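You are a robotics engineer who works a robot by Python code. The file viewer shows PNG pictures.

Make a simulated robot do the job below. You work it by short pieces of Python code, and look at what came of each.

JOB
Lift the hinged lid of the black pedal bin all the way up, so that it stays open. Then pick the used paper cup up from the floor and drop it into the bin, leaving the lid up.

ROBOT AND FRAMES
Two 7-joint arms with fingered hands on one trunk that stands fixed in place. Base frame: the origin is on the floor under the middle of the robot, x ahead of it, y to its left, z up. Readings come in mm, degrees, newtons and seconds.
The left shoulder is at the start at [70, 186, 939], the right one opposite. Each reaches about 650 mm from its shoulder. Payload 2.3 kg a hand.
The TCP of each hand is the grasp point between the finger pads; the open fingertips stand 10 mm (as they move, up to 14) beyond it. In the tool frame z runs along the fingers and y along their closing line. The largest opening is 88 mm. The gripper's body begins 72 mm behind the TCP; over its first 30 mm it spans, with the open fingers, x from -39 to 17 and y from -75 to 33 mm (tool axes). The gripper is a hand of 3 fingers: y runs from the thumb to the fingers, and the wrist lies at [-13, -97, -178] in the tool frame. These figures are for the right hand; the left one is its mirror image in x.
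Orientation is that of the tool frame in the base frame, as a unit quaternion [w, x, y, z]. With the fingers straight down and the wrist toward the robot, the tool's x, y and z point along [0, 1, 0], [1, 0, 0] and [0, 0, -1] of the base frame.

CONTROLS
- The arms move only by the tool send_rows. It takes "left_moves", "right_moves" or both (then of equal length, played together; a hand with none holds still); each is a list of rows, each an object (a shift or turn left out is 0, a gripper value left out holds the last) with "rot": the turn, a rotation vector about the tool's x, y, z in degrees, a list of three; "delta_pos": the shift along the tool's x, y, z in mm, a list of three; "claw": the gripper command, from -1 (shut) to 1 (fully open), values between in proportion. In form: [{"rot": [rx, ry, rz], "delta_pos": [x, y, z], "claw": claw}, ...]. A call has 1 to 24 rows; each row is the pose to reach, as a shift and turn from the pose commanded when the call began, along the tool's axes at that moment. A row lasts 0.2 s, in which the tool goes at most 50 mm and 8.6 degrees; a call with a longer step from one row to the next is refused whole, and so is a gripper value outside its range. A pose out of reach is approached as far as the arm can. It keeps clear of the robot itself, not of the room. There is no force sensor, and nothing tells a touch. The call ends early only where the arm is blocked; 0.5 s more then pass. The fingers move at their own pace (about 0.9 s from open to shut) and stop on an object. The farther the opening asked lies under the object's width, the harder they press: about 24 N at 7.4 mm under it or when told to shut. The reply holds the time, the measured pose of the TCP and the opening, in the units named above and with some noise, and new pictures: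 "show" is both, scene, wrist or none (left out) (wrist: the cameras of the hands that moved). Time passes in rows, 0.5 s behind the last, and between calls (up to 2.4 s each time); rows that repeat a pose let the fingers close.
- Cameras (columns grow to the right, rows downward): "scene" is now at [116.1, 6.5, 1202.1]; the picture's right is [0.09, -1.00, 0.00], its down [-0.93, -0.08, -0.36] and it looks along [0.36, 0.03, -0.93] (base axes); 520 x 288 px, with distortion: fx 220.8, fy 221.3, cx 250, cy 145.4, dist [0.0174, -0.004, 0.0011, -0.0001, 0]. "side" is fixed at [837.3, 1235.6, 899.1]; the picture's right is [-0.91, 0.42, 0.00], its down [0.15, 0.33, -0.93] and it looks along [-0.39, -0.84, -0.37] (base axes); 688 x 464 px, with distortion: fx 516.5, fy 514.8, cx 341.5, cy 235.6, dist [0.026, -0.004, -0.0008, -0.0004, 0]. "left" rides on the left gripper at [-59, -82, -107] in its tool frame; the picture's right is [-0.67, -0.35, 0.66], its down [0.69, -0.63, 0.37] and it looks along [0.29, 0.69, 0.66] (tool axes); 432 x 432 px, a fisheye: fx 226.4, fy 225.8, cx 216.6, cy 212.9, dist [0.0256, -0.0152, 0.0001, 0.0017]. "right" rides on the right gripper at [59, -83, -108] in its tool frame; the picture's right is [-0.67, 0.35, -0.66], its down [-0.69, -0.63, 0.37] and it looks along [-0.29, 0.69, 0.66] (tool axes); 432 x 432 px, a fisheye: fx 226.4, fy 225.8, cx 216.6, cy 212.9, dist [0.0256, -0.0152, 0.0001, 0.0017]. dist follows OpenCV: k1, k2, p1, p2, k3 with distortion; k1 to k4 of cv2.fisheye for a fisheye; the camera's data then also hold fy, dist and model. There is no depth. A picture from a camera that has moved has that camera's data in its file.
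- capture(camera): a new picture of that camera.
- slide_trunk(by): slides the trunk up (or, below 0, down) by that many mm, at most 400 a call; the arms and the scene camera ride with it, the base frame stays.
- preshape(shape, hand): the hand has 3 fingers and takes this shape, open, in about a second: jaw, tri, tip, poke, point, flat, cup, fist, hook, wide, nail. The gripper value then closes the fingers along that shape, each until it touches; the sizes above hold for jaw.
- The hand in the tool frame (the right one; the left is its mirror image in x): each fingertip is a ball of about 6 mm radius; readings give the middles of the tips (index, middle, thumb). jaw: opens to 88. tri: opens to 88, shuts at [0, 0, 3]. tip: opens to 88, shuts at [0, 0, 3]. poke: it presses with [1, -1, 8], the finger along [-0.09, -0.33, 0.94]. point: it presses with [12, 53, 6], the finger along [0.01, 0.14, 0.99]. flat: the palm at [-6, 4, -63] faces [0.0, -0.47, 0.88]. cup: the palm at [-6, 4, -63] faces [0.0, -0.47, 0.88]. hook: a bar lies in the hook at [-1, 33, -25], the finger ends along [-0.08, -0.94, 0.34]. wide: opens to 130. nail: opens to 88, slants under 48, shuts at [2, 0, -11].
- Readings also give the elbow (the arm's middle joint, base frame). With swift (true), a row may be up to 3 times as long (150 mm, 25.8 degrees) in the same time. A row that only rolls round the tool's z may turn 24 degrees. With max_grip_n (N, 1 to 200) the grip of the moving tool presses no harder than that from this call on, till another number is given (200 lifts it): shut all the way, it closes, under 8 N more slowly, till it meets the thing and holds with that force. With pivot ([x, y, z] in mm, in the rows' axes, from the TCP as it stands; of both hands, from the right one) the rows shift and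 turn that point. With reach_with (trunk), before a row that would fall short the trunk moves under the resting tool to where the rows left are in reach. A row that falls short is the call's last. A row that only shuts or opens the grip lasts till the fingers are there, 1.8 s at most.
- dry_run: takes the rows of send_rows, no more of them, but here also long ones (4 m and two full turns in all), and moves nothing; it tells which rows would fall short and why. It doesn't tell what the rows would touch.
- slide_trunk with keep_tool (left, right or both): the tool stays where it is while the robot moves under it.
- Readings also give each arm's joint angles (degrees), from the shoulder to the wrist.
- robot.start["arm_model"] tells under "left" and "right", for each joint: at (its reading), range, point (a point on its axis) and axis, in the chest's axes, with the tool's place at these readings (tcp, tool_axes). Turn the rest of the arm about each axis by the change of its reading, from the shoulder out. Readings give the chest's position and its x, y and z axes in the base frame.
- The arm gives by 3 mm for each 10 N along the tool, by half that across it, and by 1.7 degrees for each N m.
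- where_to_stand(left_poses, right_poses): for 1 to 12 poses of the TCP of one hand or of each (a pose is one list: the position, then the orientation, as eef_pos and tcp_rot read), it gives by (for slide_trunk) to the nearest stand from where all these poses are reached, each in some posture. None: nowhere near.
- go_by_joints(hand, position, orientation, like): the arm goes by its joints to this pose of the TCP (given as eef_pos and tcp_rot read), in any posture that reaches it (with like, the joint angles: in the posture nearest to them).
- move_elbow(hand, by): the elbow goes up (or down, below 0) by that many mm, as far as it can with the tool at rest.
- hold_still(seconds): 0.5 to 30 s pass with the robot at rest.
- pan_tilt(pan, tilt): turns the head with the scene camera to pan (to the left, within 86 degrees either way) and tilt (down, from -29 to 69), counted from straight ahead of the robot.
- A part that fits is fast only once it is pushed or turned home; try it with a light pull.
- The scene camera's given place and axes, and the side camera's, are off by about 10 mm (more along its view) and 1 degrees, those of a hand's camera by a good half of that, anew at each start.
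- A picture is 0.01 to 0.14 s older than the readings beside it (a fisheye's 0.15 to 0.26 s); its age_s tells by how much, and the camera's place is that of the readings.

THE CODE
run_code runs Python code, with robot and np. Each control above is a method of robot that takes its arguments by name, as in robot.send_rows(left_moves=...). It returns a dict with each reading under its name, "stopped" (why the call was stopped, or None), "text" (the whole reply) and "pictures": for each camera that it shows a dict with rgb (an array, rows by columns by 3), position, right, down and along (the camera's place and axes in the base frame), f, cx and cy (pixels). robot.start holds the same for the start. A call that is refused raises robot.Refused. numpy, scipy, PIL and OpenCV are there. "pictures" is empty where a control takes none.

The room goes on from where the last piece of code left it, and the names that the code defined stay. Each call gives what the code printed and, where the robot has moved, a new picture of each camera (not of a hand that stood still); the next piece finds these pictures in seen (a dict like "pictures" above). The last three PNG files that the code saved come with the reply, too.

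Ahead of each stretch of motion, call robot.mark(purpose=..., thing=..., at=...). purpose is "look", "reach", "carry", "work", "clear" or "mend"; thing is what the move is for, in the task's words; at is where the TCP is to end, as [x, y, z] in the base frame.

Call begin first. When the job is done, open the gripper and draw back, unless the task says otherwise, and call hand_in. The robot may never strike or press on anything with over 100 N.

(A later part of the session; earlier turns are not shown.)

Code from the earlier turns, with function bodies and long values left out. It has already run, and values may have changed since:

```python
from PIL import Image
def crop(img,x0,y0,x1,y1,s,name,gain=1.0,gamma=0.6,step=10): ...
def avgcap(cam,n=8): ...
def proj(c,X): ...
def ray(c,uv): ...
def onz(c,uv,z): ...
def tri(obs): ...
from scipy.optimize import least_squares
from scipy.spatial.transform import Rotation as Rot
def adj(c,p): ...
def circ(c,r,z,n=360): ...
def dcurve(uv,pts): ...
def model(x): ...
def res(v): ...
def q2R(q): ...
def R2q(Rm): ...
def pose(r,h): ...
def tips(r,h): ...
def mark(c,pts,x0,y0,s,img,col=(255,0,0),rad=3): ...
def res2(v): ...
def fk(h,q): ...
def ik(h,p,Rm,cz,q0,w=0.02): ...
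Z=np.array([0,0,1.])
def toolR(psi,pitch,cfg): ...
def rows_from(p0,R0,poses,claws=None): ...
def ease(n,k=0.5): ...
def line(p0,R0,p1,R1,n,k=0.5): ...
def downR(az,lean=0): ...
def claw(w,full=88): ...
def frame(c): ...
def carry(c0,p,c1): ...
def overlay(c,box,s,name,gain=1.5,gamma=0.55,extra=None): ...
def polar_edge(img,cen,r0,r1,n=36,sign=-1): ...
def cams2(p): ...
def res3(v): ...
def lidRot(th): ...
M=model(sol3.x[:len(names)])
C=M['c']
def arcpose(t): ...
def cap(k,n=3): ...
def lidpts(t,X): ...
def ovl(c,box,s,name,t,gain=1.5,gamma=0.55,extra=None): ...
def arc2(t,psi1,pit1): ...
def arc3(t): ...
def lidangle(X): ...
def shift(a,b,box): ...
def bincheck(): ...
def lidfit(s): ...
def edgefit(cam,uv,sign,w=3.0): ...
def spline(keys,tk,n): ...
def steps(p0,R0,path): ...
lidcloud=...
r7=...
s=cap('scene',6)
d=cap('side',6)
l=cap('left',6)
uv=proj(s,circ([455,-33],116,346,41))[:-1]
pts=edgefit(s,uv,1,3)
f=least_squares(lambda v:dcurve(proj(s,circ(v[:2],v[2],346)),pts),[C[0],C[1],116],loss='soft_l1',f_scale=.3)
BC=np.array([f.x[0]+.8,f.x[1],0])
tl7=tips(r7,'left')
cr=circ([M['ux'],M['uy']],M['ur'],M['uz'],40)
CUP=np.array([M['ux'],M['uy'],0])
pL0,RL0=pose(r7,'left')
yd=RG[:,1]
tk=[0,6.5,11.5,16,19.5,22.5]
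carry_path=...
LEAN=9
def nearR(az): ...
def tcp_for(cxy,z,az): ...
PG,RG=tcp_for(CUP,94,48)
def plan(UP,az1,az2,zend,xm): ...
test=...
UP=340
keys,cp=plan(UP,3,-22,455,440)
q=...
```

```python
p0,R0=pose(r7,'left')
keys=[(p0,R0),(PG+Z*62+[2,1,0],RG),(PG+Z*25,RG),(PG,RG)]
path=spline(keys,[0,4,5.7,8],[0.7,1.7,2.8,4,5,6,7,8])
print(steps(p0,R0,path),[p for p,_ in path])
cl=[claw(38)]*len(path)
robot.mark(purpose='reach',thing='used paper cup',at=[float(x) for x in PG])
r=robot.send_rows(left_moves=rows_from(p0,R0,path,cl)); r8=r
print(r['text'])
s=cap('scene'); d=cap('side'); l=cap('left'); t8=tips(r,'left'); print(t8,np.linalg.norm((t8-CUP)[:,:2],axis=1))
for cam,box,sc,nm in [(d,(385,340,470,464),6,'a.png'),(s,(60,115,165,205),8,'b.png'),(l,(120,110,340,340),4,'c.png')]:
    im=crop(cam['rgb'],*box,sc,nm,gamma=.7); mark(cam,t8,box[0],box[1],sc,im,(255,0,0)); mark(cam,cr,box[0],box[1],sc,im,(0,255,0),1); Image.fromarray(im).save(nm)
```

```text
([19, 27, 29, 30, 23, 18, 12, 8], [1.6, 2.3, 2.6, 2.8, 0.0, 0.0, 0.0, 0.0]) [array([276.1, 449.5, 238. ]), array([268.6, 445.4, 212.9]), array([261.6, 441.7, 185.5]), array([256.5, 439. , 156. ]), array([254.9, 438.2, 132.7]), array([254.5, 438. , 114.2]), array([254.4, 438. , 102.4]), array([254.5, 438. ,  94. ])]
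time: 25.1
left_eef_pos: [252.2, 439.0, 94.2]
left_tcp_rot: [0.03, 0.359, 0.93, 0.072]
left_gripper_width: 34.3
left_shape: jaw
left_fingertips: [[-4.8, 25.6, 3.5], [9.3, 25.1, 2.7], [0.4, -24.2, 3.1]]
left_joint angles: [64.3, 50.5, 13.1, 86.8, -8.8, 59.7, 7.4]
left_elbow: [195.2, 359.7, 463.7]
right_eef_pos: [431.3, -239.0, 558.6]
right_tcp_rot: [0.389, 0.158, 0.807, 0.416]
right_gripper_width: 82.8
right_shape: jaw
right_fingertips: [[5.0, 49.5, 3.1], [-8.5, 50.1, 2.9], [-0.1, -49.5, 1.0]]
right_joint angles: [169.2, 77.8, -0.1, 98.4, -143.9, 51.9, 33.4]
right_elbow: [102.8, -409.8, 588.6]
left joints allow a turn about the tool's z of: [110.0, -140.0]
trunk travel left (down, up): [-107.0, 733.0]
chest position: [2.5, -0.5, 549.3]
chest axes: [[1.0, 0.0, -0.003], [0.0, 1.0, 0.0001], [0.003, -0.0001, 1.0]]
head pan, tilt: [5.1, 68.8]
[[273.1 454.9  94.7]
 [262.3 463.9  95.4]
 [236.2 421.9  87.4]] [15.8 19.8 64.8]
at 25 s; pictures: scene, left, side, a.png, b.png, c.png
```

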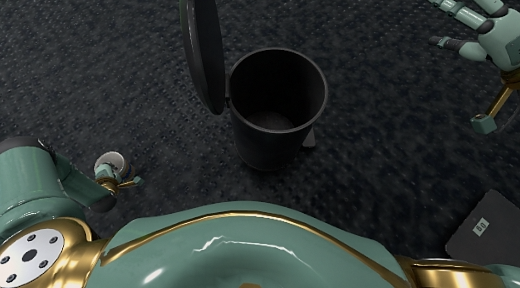

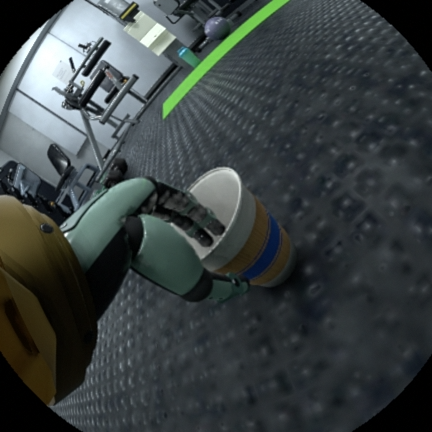

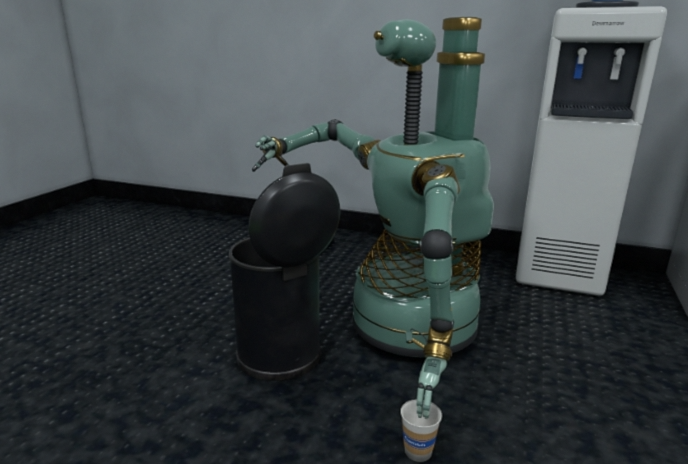

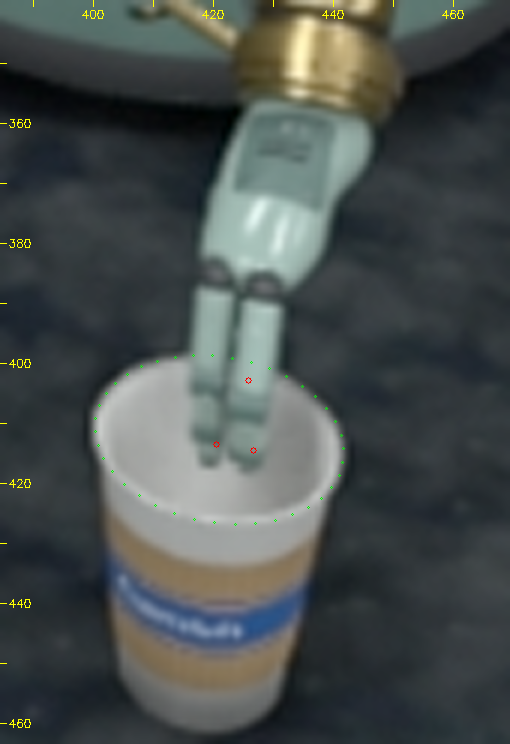

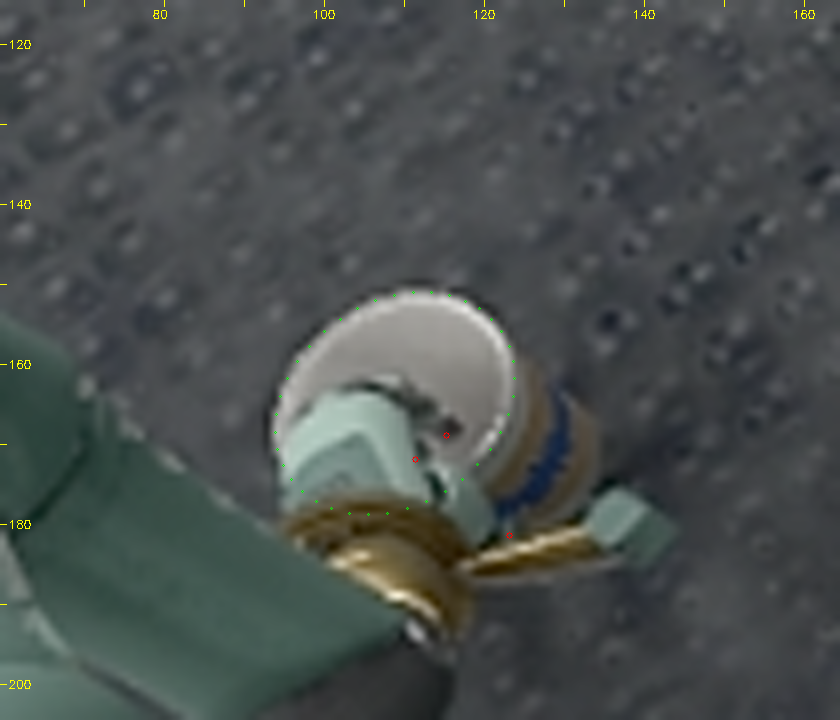

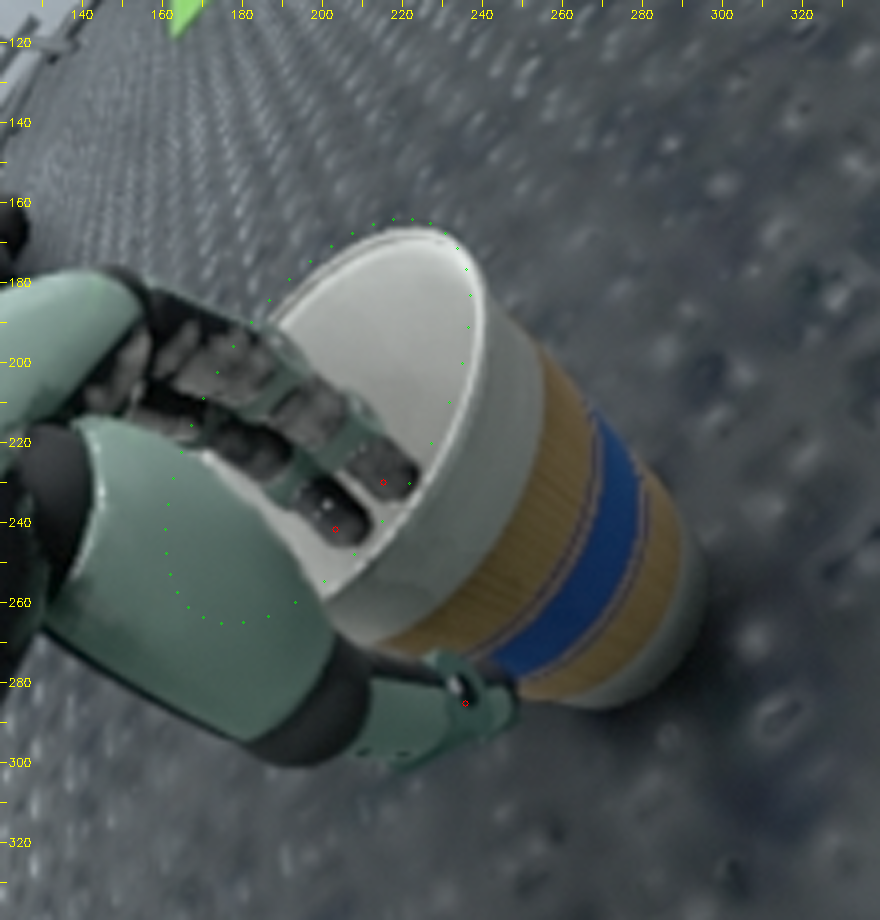

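```python
p0,R0=pose(r8,'left')
robot.mark(purpose='reach',thing='used paper cup',at=[float(x) for x in p0])
r=robot.send_rows(left_moves=[{'claw':-1}],max_grip_n=8)
print(r['left_gripper_width'],r['left_fingertips'],r['stopped'],r['time'])
p0,R0=pose(r,'left')
if r['left_gripper_width']<10:
    path=[(p0+Z*z,R0) for z in [8,24,48,74,96,110]]
    robot.mark(purpose='carry',thing='used paper cup',at=[float(x) for x in path[-1][0]])
    r=robot.send_rows(left_moves=rows_from(p0,R0,path))
r9=r; print(r['text'])
d=cap('side'); l=cap('left')
crop(d['rgb'],375,300,480,464,5,'a.png',gamma=.7); crop(l['rgb'],120,110,340,340,4,'b.png',gamma=.7)
```

```text
0.0 [[-4.7, 3.0, 4.0], [9.2, 7.7, 4.3], [1.2, -7.4, 2.7]] None 26.8
time: 29.2
left_eef_pos: [254.9, 438.0, 202.9]
left_tcp_rot: [0.03, 0.359, 0.93, 0.072]
left_gripper_width: 0.0
left_shape: jaw
left_fingertips: [[-4.7, 3.0, 4.0], [8.9, 8.0, 3.5], [0.3, -7.5, 2.5]]
left_joint angles: [113.7, 59.3, -20.9, 117.7, -11.5, 61.6, -3.7]
left_elbow: [179.5, 389.2, 573.7]
right_eef_pos: [431.2, -238.9, 558.6]
right_tcp_rot: [0.389, 0.158, 0.807, 0.416]
right_gripper_width: 82.8
right_shape: jaw
right_fingertips: [[5.0, 49.5, 3.1], [-8.5, 50.1, 2.9], [-0.1, -49.5, 1.0]]
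right_joint angles: [169.2, 77.8, -0.1, 98.4, -143.9, 51.9, 33.4]
right_elbow: [102.8, -409.8, 588.6]
left joints allow a turn about the tool's z of: [330.0, -340.0]
trunk travel left (down, up): [-107.0, 733.0]
chest position: [2.5, -0.4, 549.3]
chest axes: [[1.0, 0.0, -0.0029], [0.0, 1.0, 0.0], [0.0029, 0.0, 1.0]]
head pan, tilt: [5.1, 68.8]
at 29 s; pictures: scene, left, side, a.png, b.png
```

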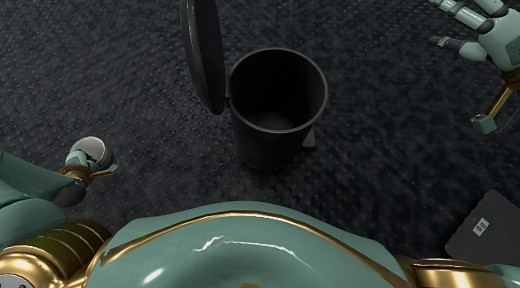

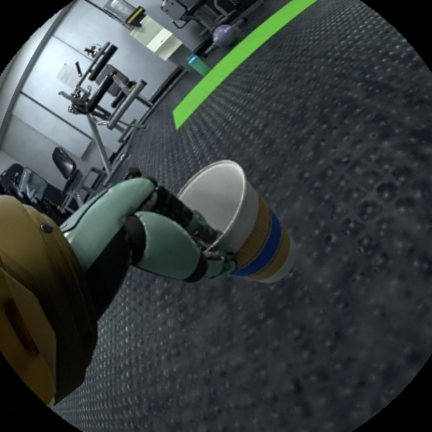

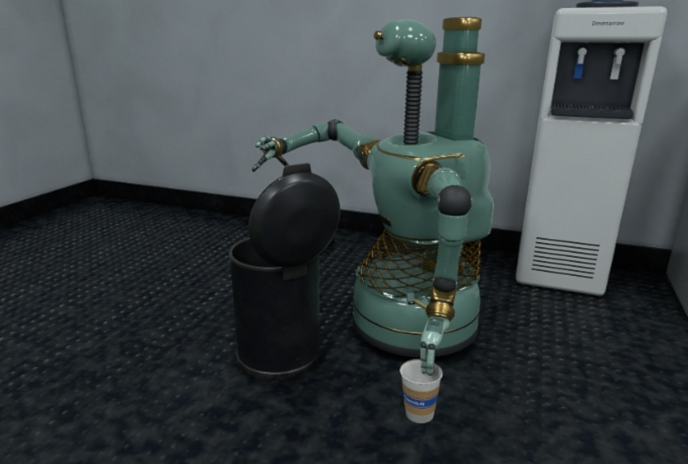

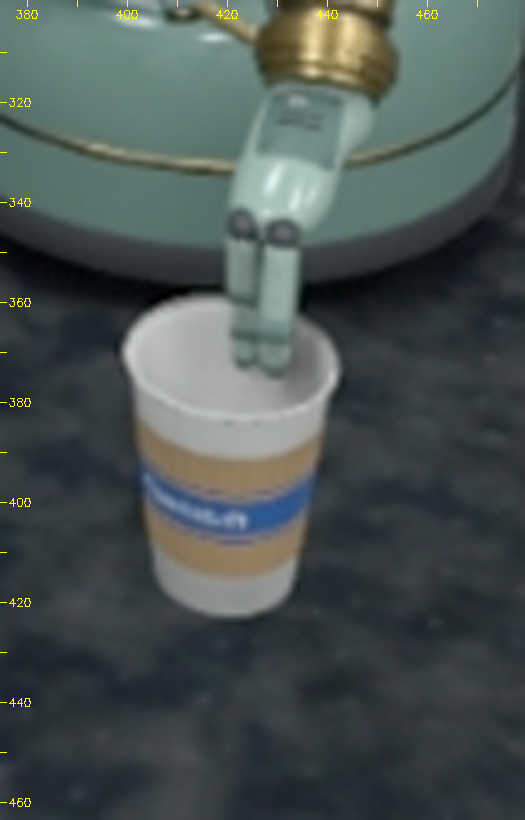

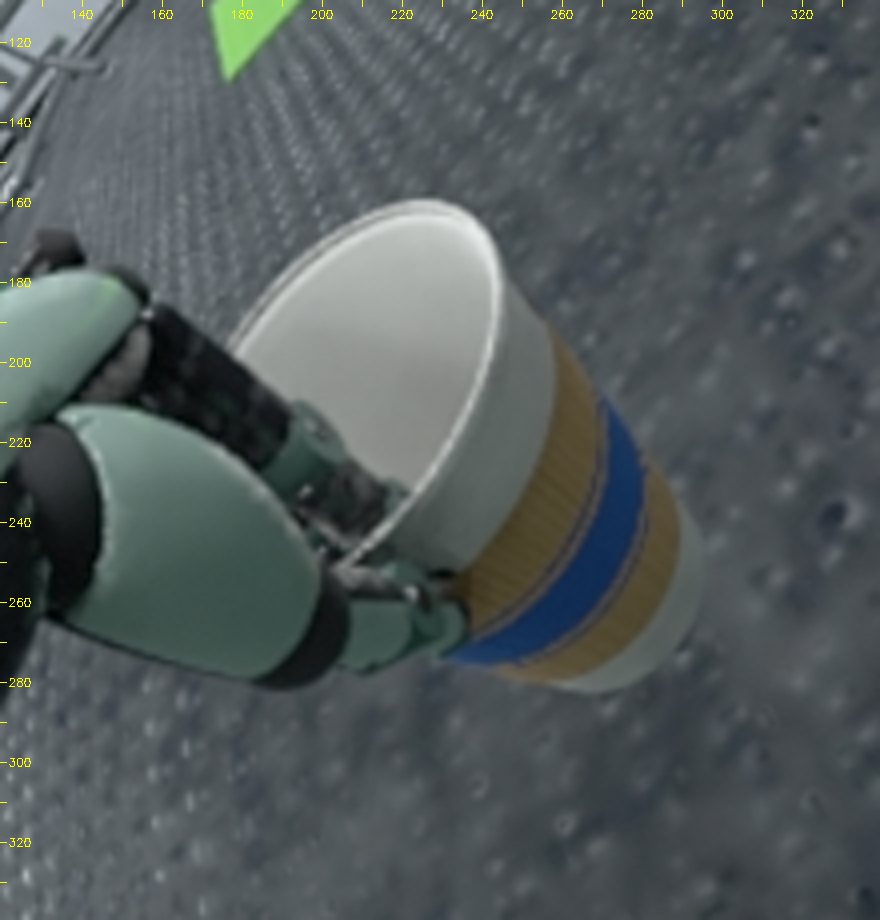

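```python
p0,R0=pose(r9,'left')
def plan2(pS,RS,az2,zend,xm):
    T=BC[:2]+[0,-8]
    keys=[(pS,RS),tcp_for((xm-60,370),690,28),tcp_for((xm,180),764,5),tcp_for((T[0]-2,T[1]+48),724,az2*.8),tcp_for(T,600,az2),tcp_for(T,zend,az2)]
    return spline(keys,tk,[0.6,1.5,2.5,3.5,4.5,5.5,6.5,7.5,8.5,9.5,10.5,11.5,12.5,13.5,14.5,15.5,16.5,17.5,18.5,19.5,20.5,21.4,22.1,22.5])
good=None
for UP,az2,zend,xm in [(340,-16,475,440),(360,-16,475,440),(340,-22,480,440),(380,-22,480,450)]:
    cp=plan2(p0+Z*UP,R0,az2,zend,xm)
    t=robot.dry_run(left_moves=rows_from(p0+Z*UP,R0,cp))['text']; print(UP,az2,t[:160])
    if t.startswith('every'): good=(UP,az2,zend,xm); break
if good:
    robot.mark(purpose='carry',thing='used paper cup',at=[float(x) for x in cp[-1][0]])
    r=robot.slide_trunk(by=good[0]); r10=r; print(r['text'])
    p0,R0=pose(r,'left'); cp=plan2(p0,R0,*good[1:]); print(steps(p0,R0,cp))
    print(robot.dry_run(left_moves=rows_from(p0,R0,cp))['text'])
```

```text
340 -16 every row is in reach
left fingertips at the last pose, as now bent (base frame): [[417.0, -36.0, 131.0], [426.0, -23.0, 133.0], [409.0, -28.0, 131.0]]
time: 33.9
left_eef_pos: [256.6, 438.7, 542.3]
left_tcp_rot: [0.03, 0.359, 0.93, 0.072]
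left_gripper_width: 0.0
left_shape: jaw
left_fingertips: [[-4.8, 4.5, 4.4], [8.9, 8.0, 3.5], [0.3, -7.5, 2.5]]
left_joint angles: [114.7, 59.7, -21.4, 118.0, -11.6, 61.4, -4.3]
left_elbow: [174.7, 387.7, 911.9]
right_eef_pos: [432.8, -238.4, 897.0]
right_tcp_rot: [0.389, 0.158, 0.807, 0.416]
right_gripper_width: 82.8
right_shape: jaw
right_fingertips: [[5.0, 49.5, 3.1], [-8.5, 50.1, 2.9], [-0.1, -49.5, 1.0]]
right_joint angles: [169.6, 77.5, -0.6, 98.5, -143.5, 52.1, 33.2]
right_elbow: [102.4, -410.6, 930.2]
trunk travel left (down, up): [-447.0, 393.0]
chest position: [3.9, 1.3, 887.5]
chest axes: [[1.0, 0.0, -0.003], [0.0, 1.0, -0.0001], [0.003, 0.0001, 1.0]]
head pan, tilt: [5.1, 68.8]
([17, 26, 29, 29, 30, 31, 34, 37, 39, 41, 42, 42, 41, 40, 38, 36, 35, 37, 39, 41, 41, 38, 29, 17], [1.8, 2.7, 3.0, 3.0, 3.0, 3.0, 3.0, 4.6, 4.6, 4.6, 4.6, 4.6, 4.0, 4.0, 4.0, 4.0, 2.4, 0.9, 0.9, 0.9, 0.0, 0.0, 0.0, 0.0])
every row is in reach
left fingertips at the last pose, as now bent (base frame): [[417.0, -36.0, 473.0], [425.0, -24.0, 474.0], [408.0, -28.0, 472.0]]
at 34 s; pictures: scene, right, left, side
```

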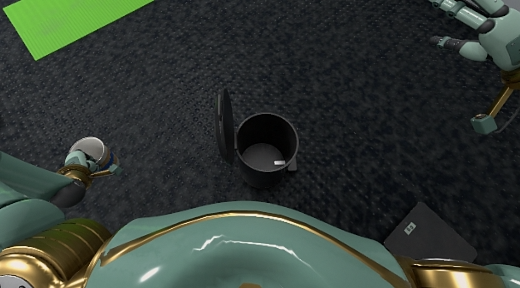

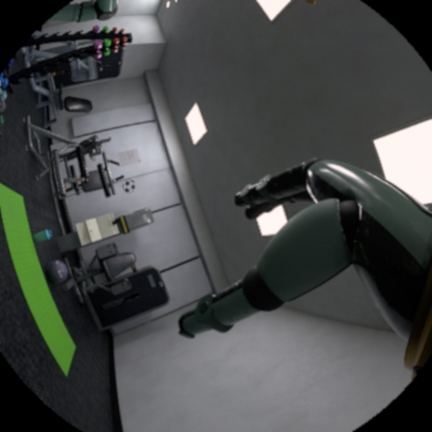

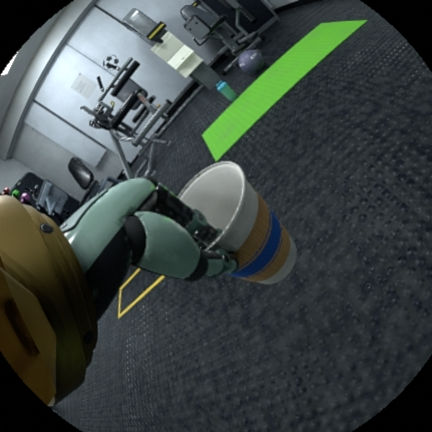

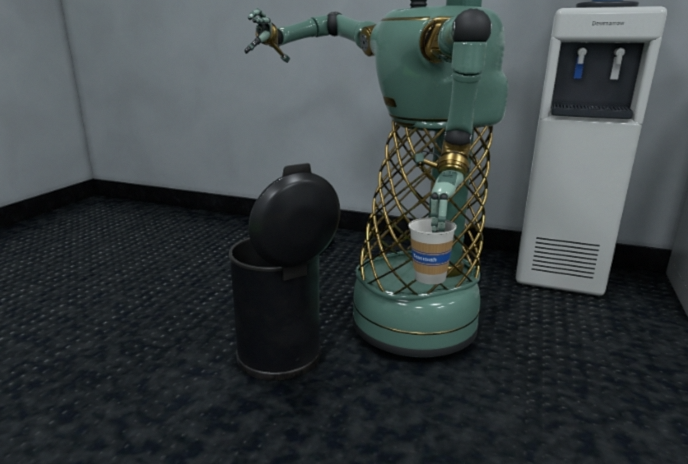

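```python
robot.mark(purpose='carry',thing='used paper cup',at=[float(x) for x in cp[-1][0]])
r=robot.send_rows(left_moves=rows_from(p0,R0,cp)); r11=r; print(r['text'])
s=cap('scene'); d=cap('side')
crop(s['rgb'],190,70,320,200,6,'a.png',gamma=.6); crop(d['rgb'],200,100,380,390,3,'b.png',gamma=.6)
```

```text
time: 40.6
left_eef_pos: [412.5, -29.3, 476.2]
left_tcp_rot: [0.063, 0.796, 0.6, 0.051]
left_gripper_width: 0.0
left_shape: jaw
left_fingertips: [[-4.8, 4.5, 4.4], [9.4, 7.8, 2.1], [-0.5, -5.8, 2.9]]
left_joint angles: [77.1, -11.8, 29.1, 75.7, 17.8, 48.8, -42.5]
left_elbow: [280.6, 128.3, 818.4]
right_eef_pos: [433.6, -239.5, 898.7]
right_tcp_rot: [0.39, 0.159, 0.806, 0.416]
right_gripper_width: 82.8
right_shape: jaw
right_fingertips: [[5.0, 49.5, 3.1], [-8.5, 50.1, 2.9], [-0.1, -49.5, 1.0]]
right_joint angles: [170.1, 77.5, -0.8, 99.1, -143.6, 51.5, 33.2]
right_elbow: [104.3, -409.5, 933.2]
left joints allow a turn about the tool's z of: [90.0, -50.0]
trunk travel left (down, up): [-447.0, 393.0]
chest position: [3.5, -2.3, 889.4]
chest axes: [[1.0, 0.0, -0.0042], [0.0, 1.0, 0.0031], [0.0042, -0.0031, 1.0]]
head pan, tilt: [5.1, 68.8]
at 41 s; pictures: scene, left, side, a.png, b.png
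```

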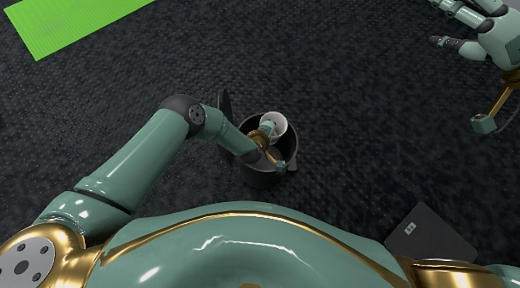

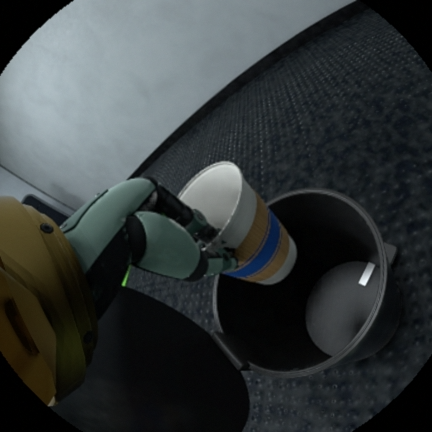

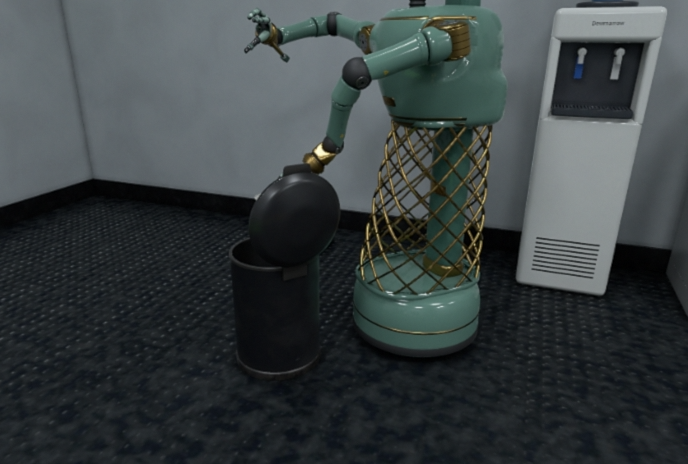

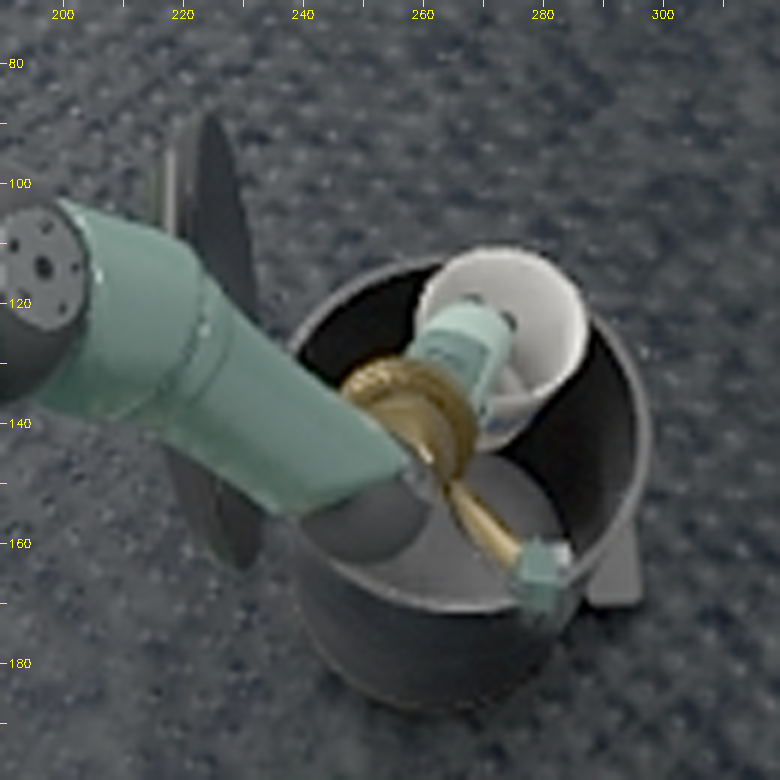

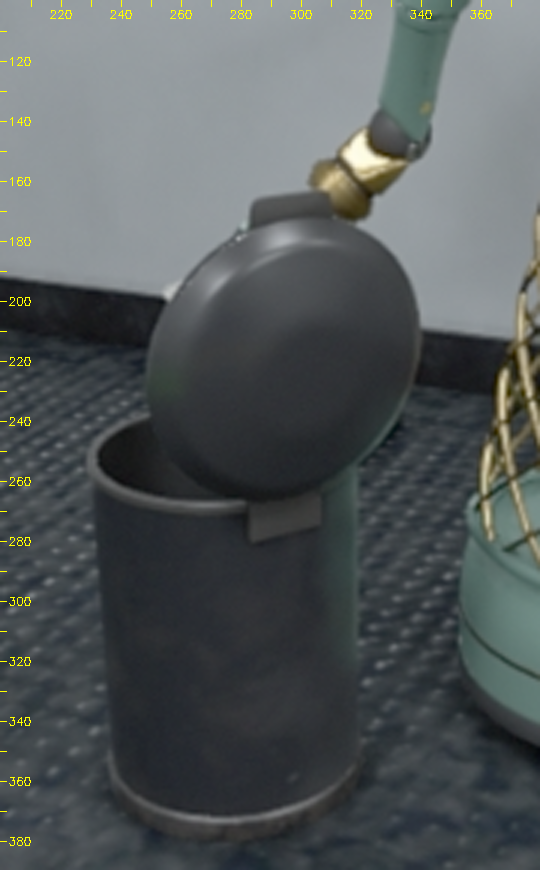

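```python
p0,R0=pose(r11,'left')
keys=[(p0,R0),(p0+[0,-2,130],R0),(np.array([410,-10,700.]),nearR(-12)),(np.array([405,60,770.]),nearR(-4))]
path=spline(keys,[0,4,6.5,9],[0.6,1.6,2.8,4,5,6,7,7.9,8.6,9]); print(steps(p0,R0,path))
t=robot.dry_run(left_moves=rows_from(p0,R0,path))['text']; print(t)
robot.mark(purpose='clear',thing='used paper cup',at=[float(x) for x in path[-1][0]])
r=robot.send_rows(left_moves=[{'claw':1}],show='wrist'); print(r['left_gripper_width'],r['time'])
Image.fromarray(r['pictures']['left']['rgb']).resize((700,700)).save('a.png')
r12=r
```

```text
([18, 31, 39, 42, 39, 39, 38, 35, 29, 17], [0.0, 0.0, 0.0, 0.0, 1.6, 1.6, 2.4, 2.9, 2.2, 1.3])
every row is in reach
left fingertips at the last pose, as now bent (base frame): [[412.0, 55.0, 766.0], [416.0, 69.0, 768.0], [402.0, 59.0, 766.0]]
82.6 45.7
at 46 s; pictures: scene, left, side, a.png
```

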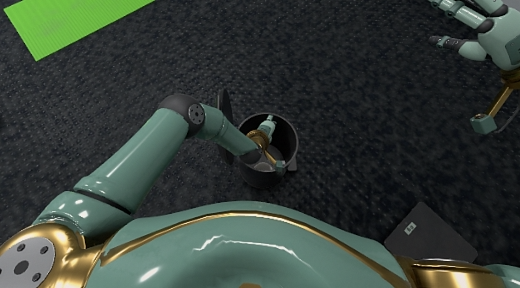

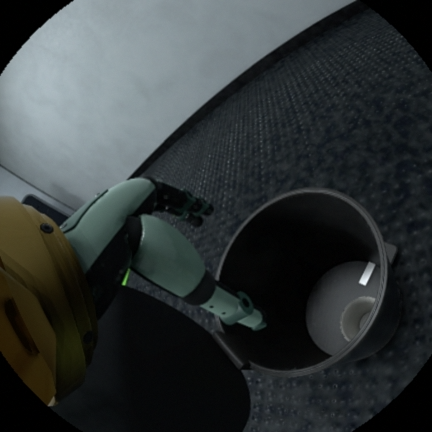

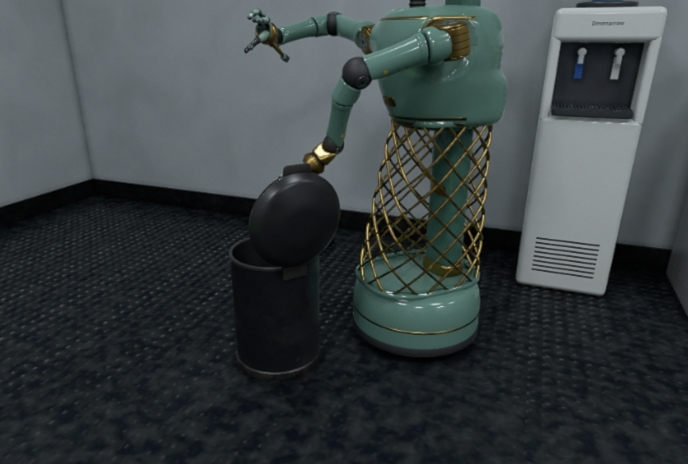

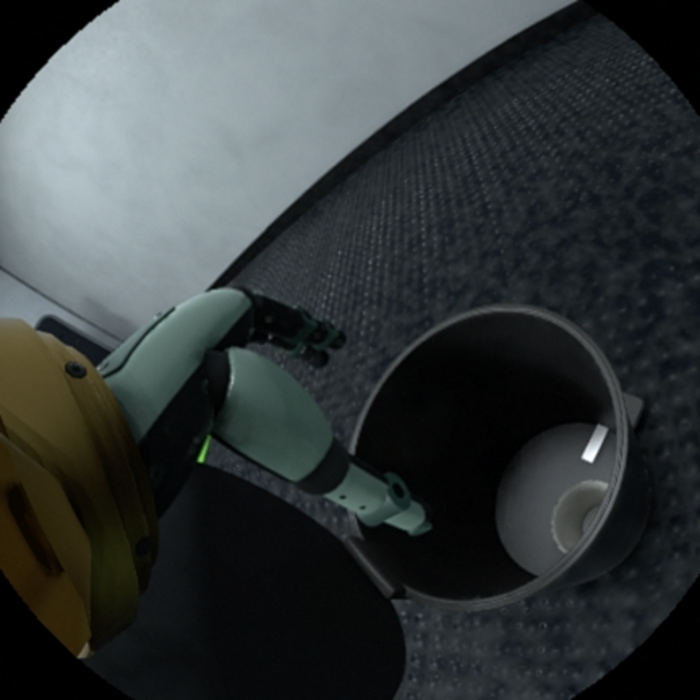

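```python
robot.mark(purpose='clear',thing='used paper cup',at=[float(x) for x in path[-1][0]])
r=robot.send_rows(left_moves=rows_from(p0,R0,path)); r13=r; print(r['text'])
s2=cap('scene',5); d2=cap('side',5); l2=cap('left',3)
crop(s2['rgb'],190,70,320,200,6,'a.png',gamma=.6); ovl(d2,(200,110,380,390),3,'b.png',96)
Image.fromarray(l2['rgb'].astype(np.uint8)).resize((800,800)).save('c.png')
print('lid shift since carry (px)',shift(d['rgb'],d2['rgb'],(280,160,302,180)),shift(d['rgb'],d2['rgb'],(245,200,345,260)))
```

```text
time: 48.8
left_eef_pos: [406.6, 61.0, 769.3]
left_tcp_rot: [0.058, 0.728, 0.681, 0.048]
left_gripper_width: 82.6
left_shape: jaw
left_fingertips: [[-5.4, 49.2, 2.1], [8.5, 49.9, 2.7], [0.4, -50.6, 0.6]]
left_joint angles: [146.8, 14.8, 41.3, 126.6, 66.5, 44.7, -65.5]
left_elbow: [205.9, 231.2, 1064.3]
right_eef_pos: [433.4, -239.4, 898.8]
right_tcp_rot: [0.39, 0.159, 0.806, 0.415]
right_gripper_width: 82.8
right_shape: jaw
right_fingertips: [[5.0, 49.5, 3.1], [-8.5, 50.1, 2.9], [-0.1, -49.5, 1.0]]
right_joint angles: [169.7, 77.5, -0.8, 98.8, -143.3, 51.8, 32.8]
right_elbow: [103.0, -409.5, 934.4]
left joints allow a turn about the tool's z of: [200.0, -330.0]
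trunk travel left (down, up): [-447.0, 393.0]
chest position: [3.4, -1.9, 889.1]
chest axes: [[1.0, 0.0, -0.0038], [0.0, 1.0, 0.0021], [0.0038, -0.0021, 1.0]]
head pan, tilt: [5.1, 68.8]
lid shift since carry (px) [-0.1  0. ] [-0.   0.1]
at 49 s; pictures: scene, left, side, a.png, b.png, c.png
```

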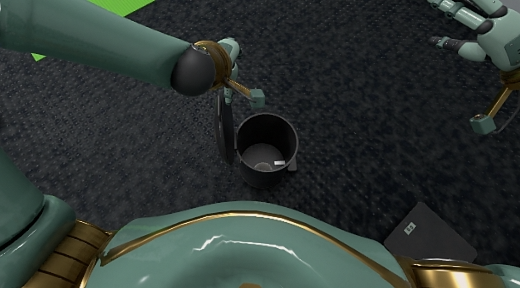

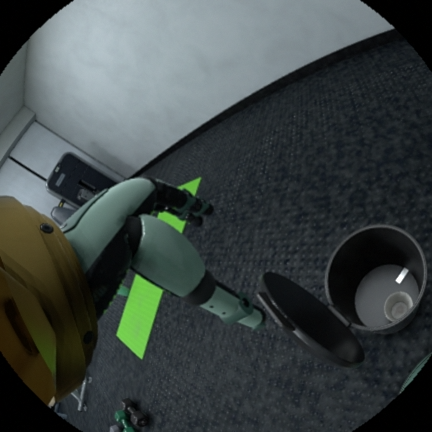

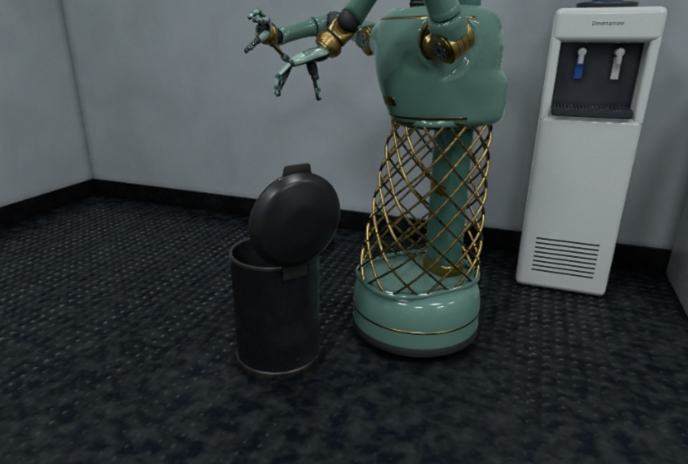

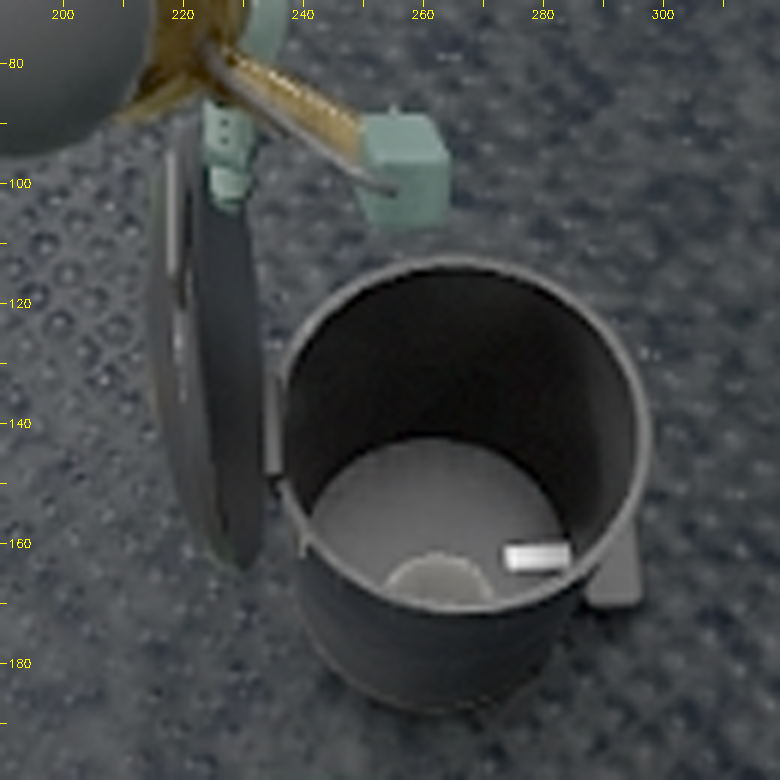

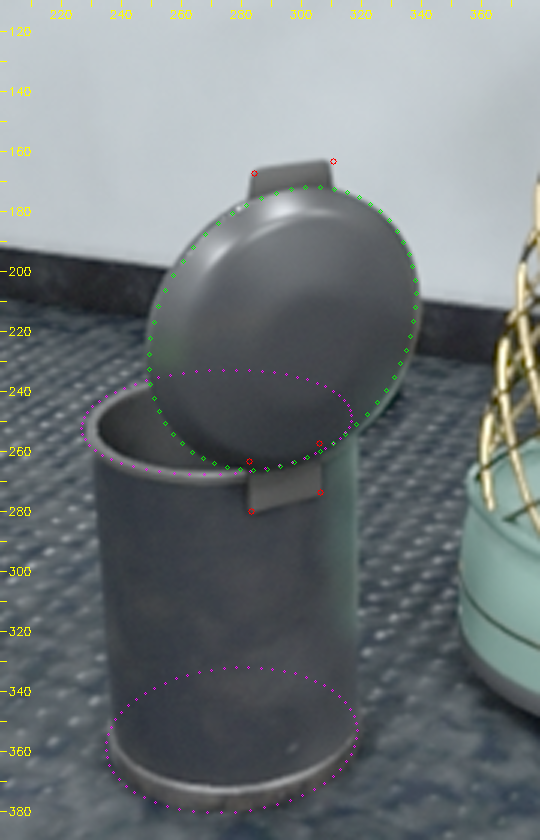

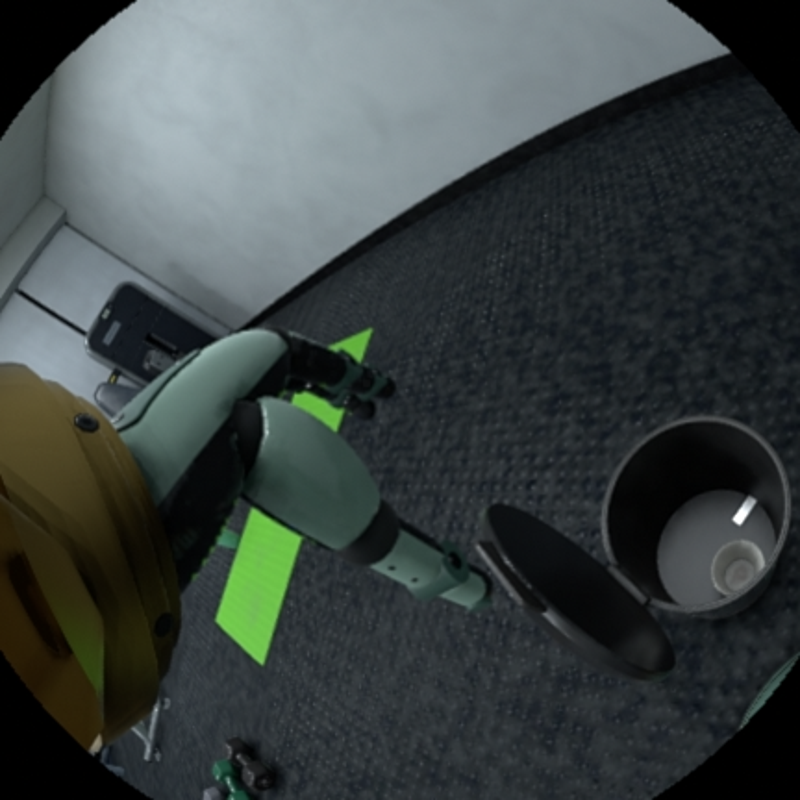

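Request:
hand_in()

```text
Handed in.
```

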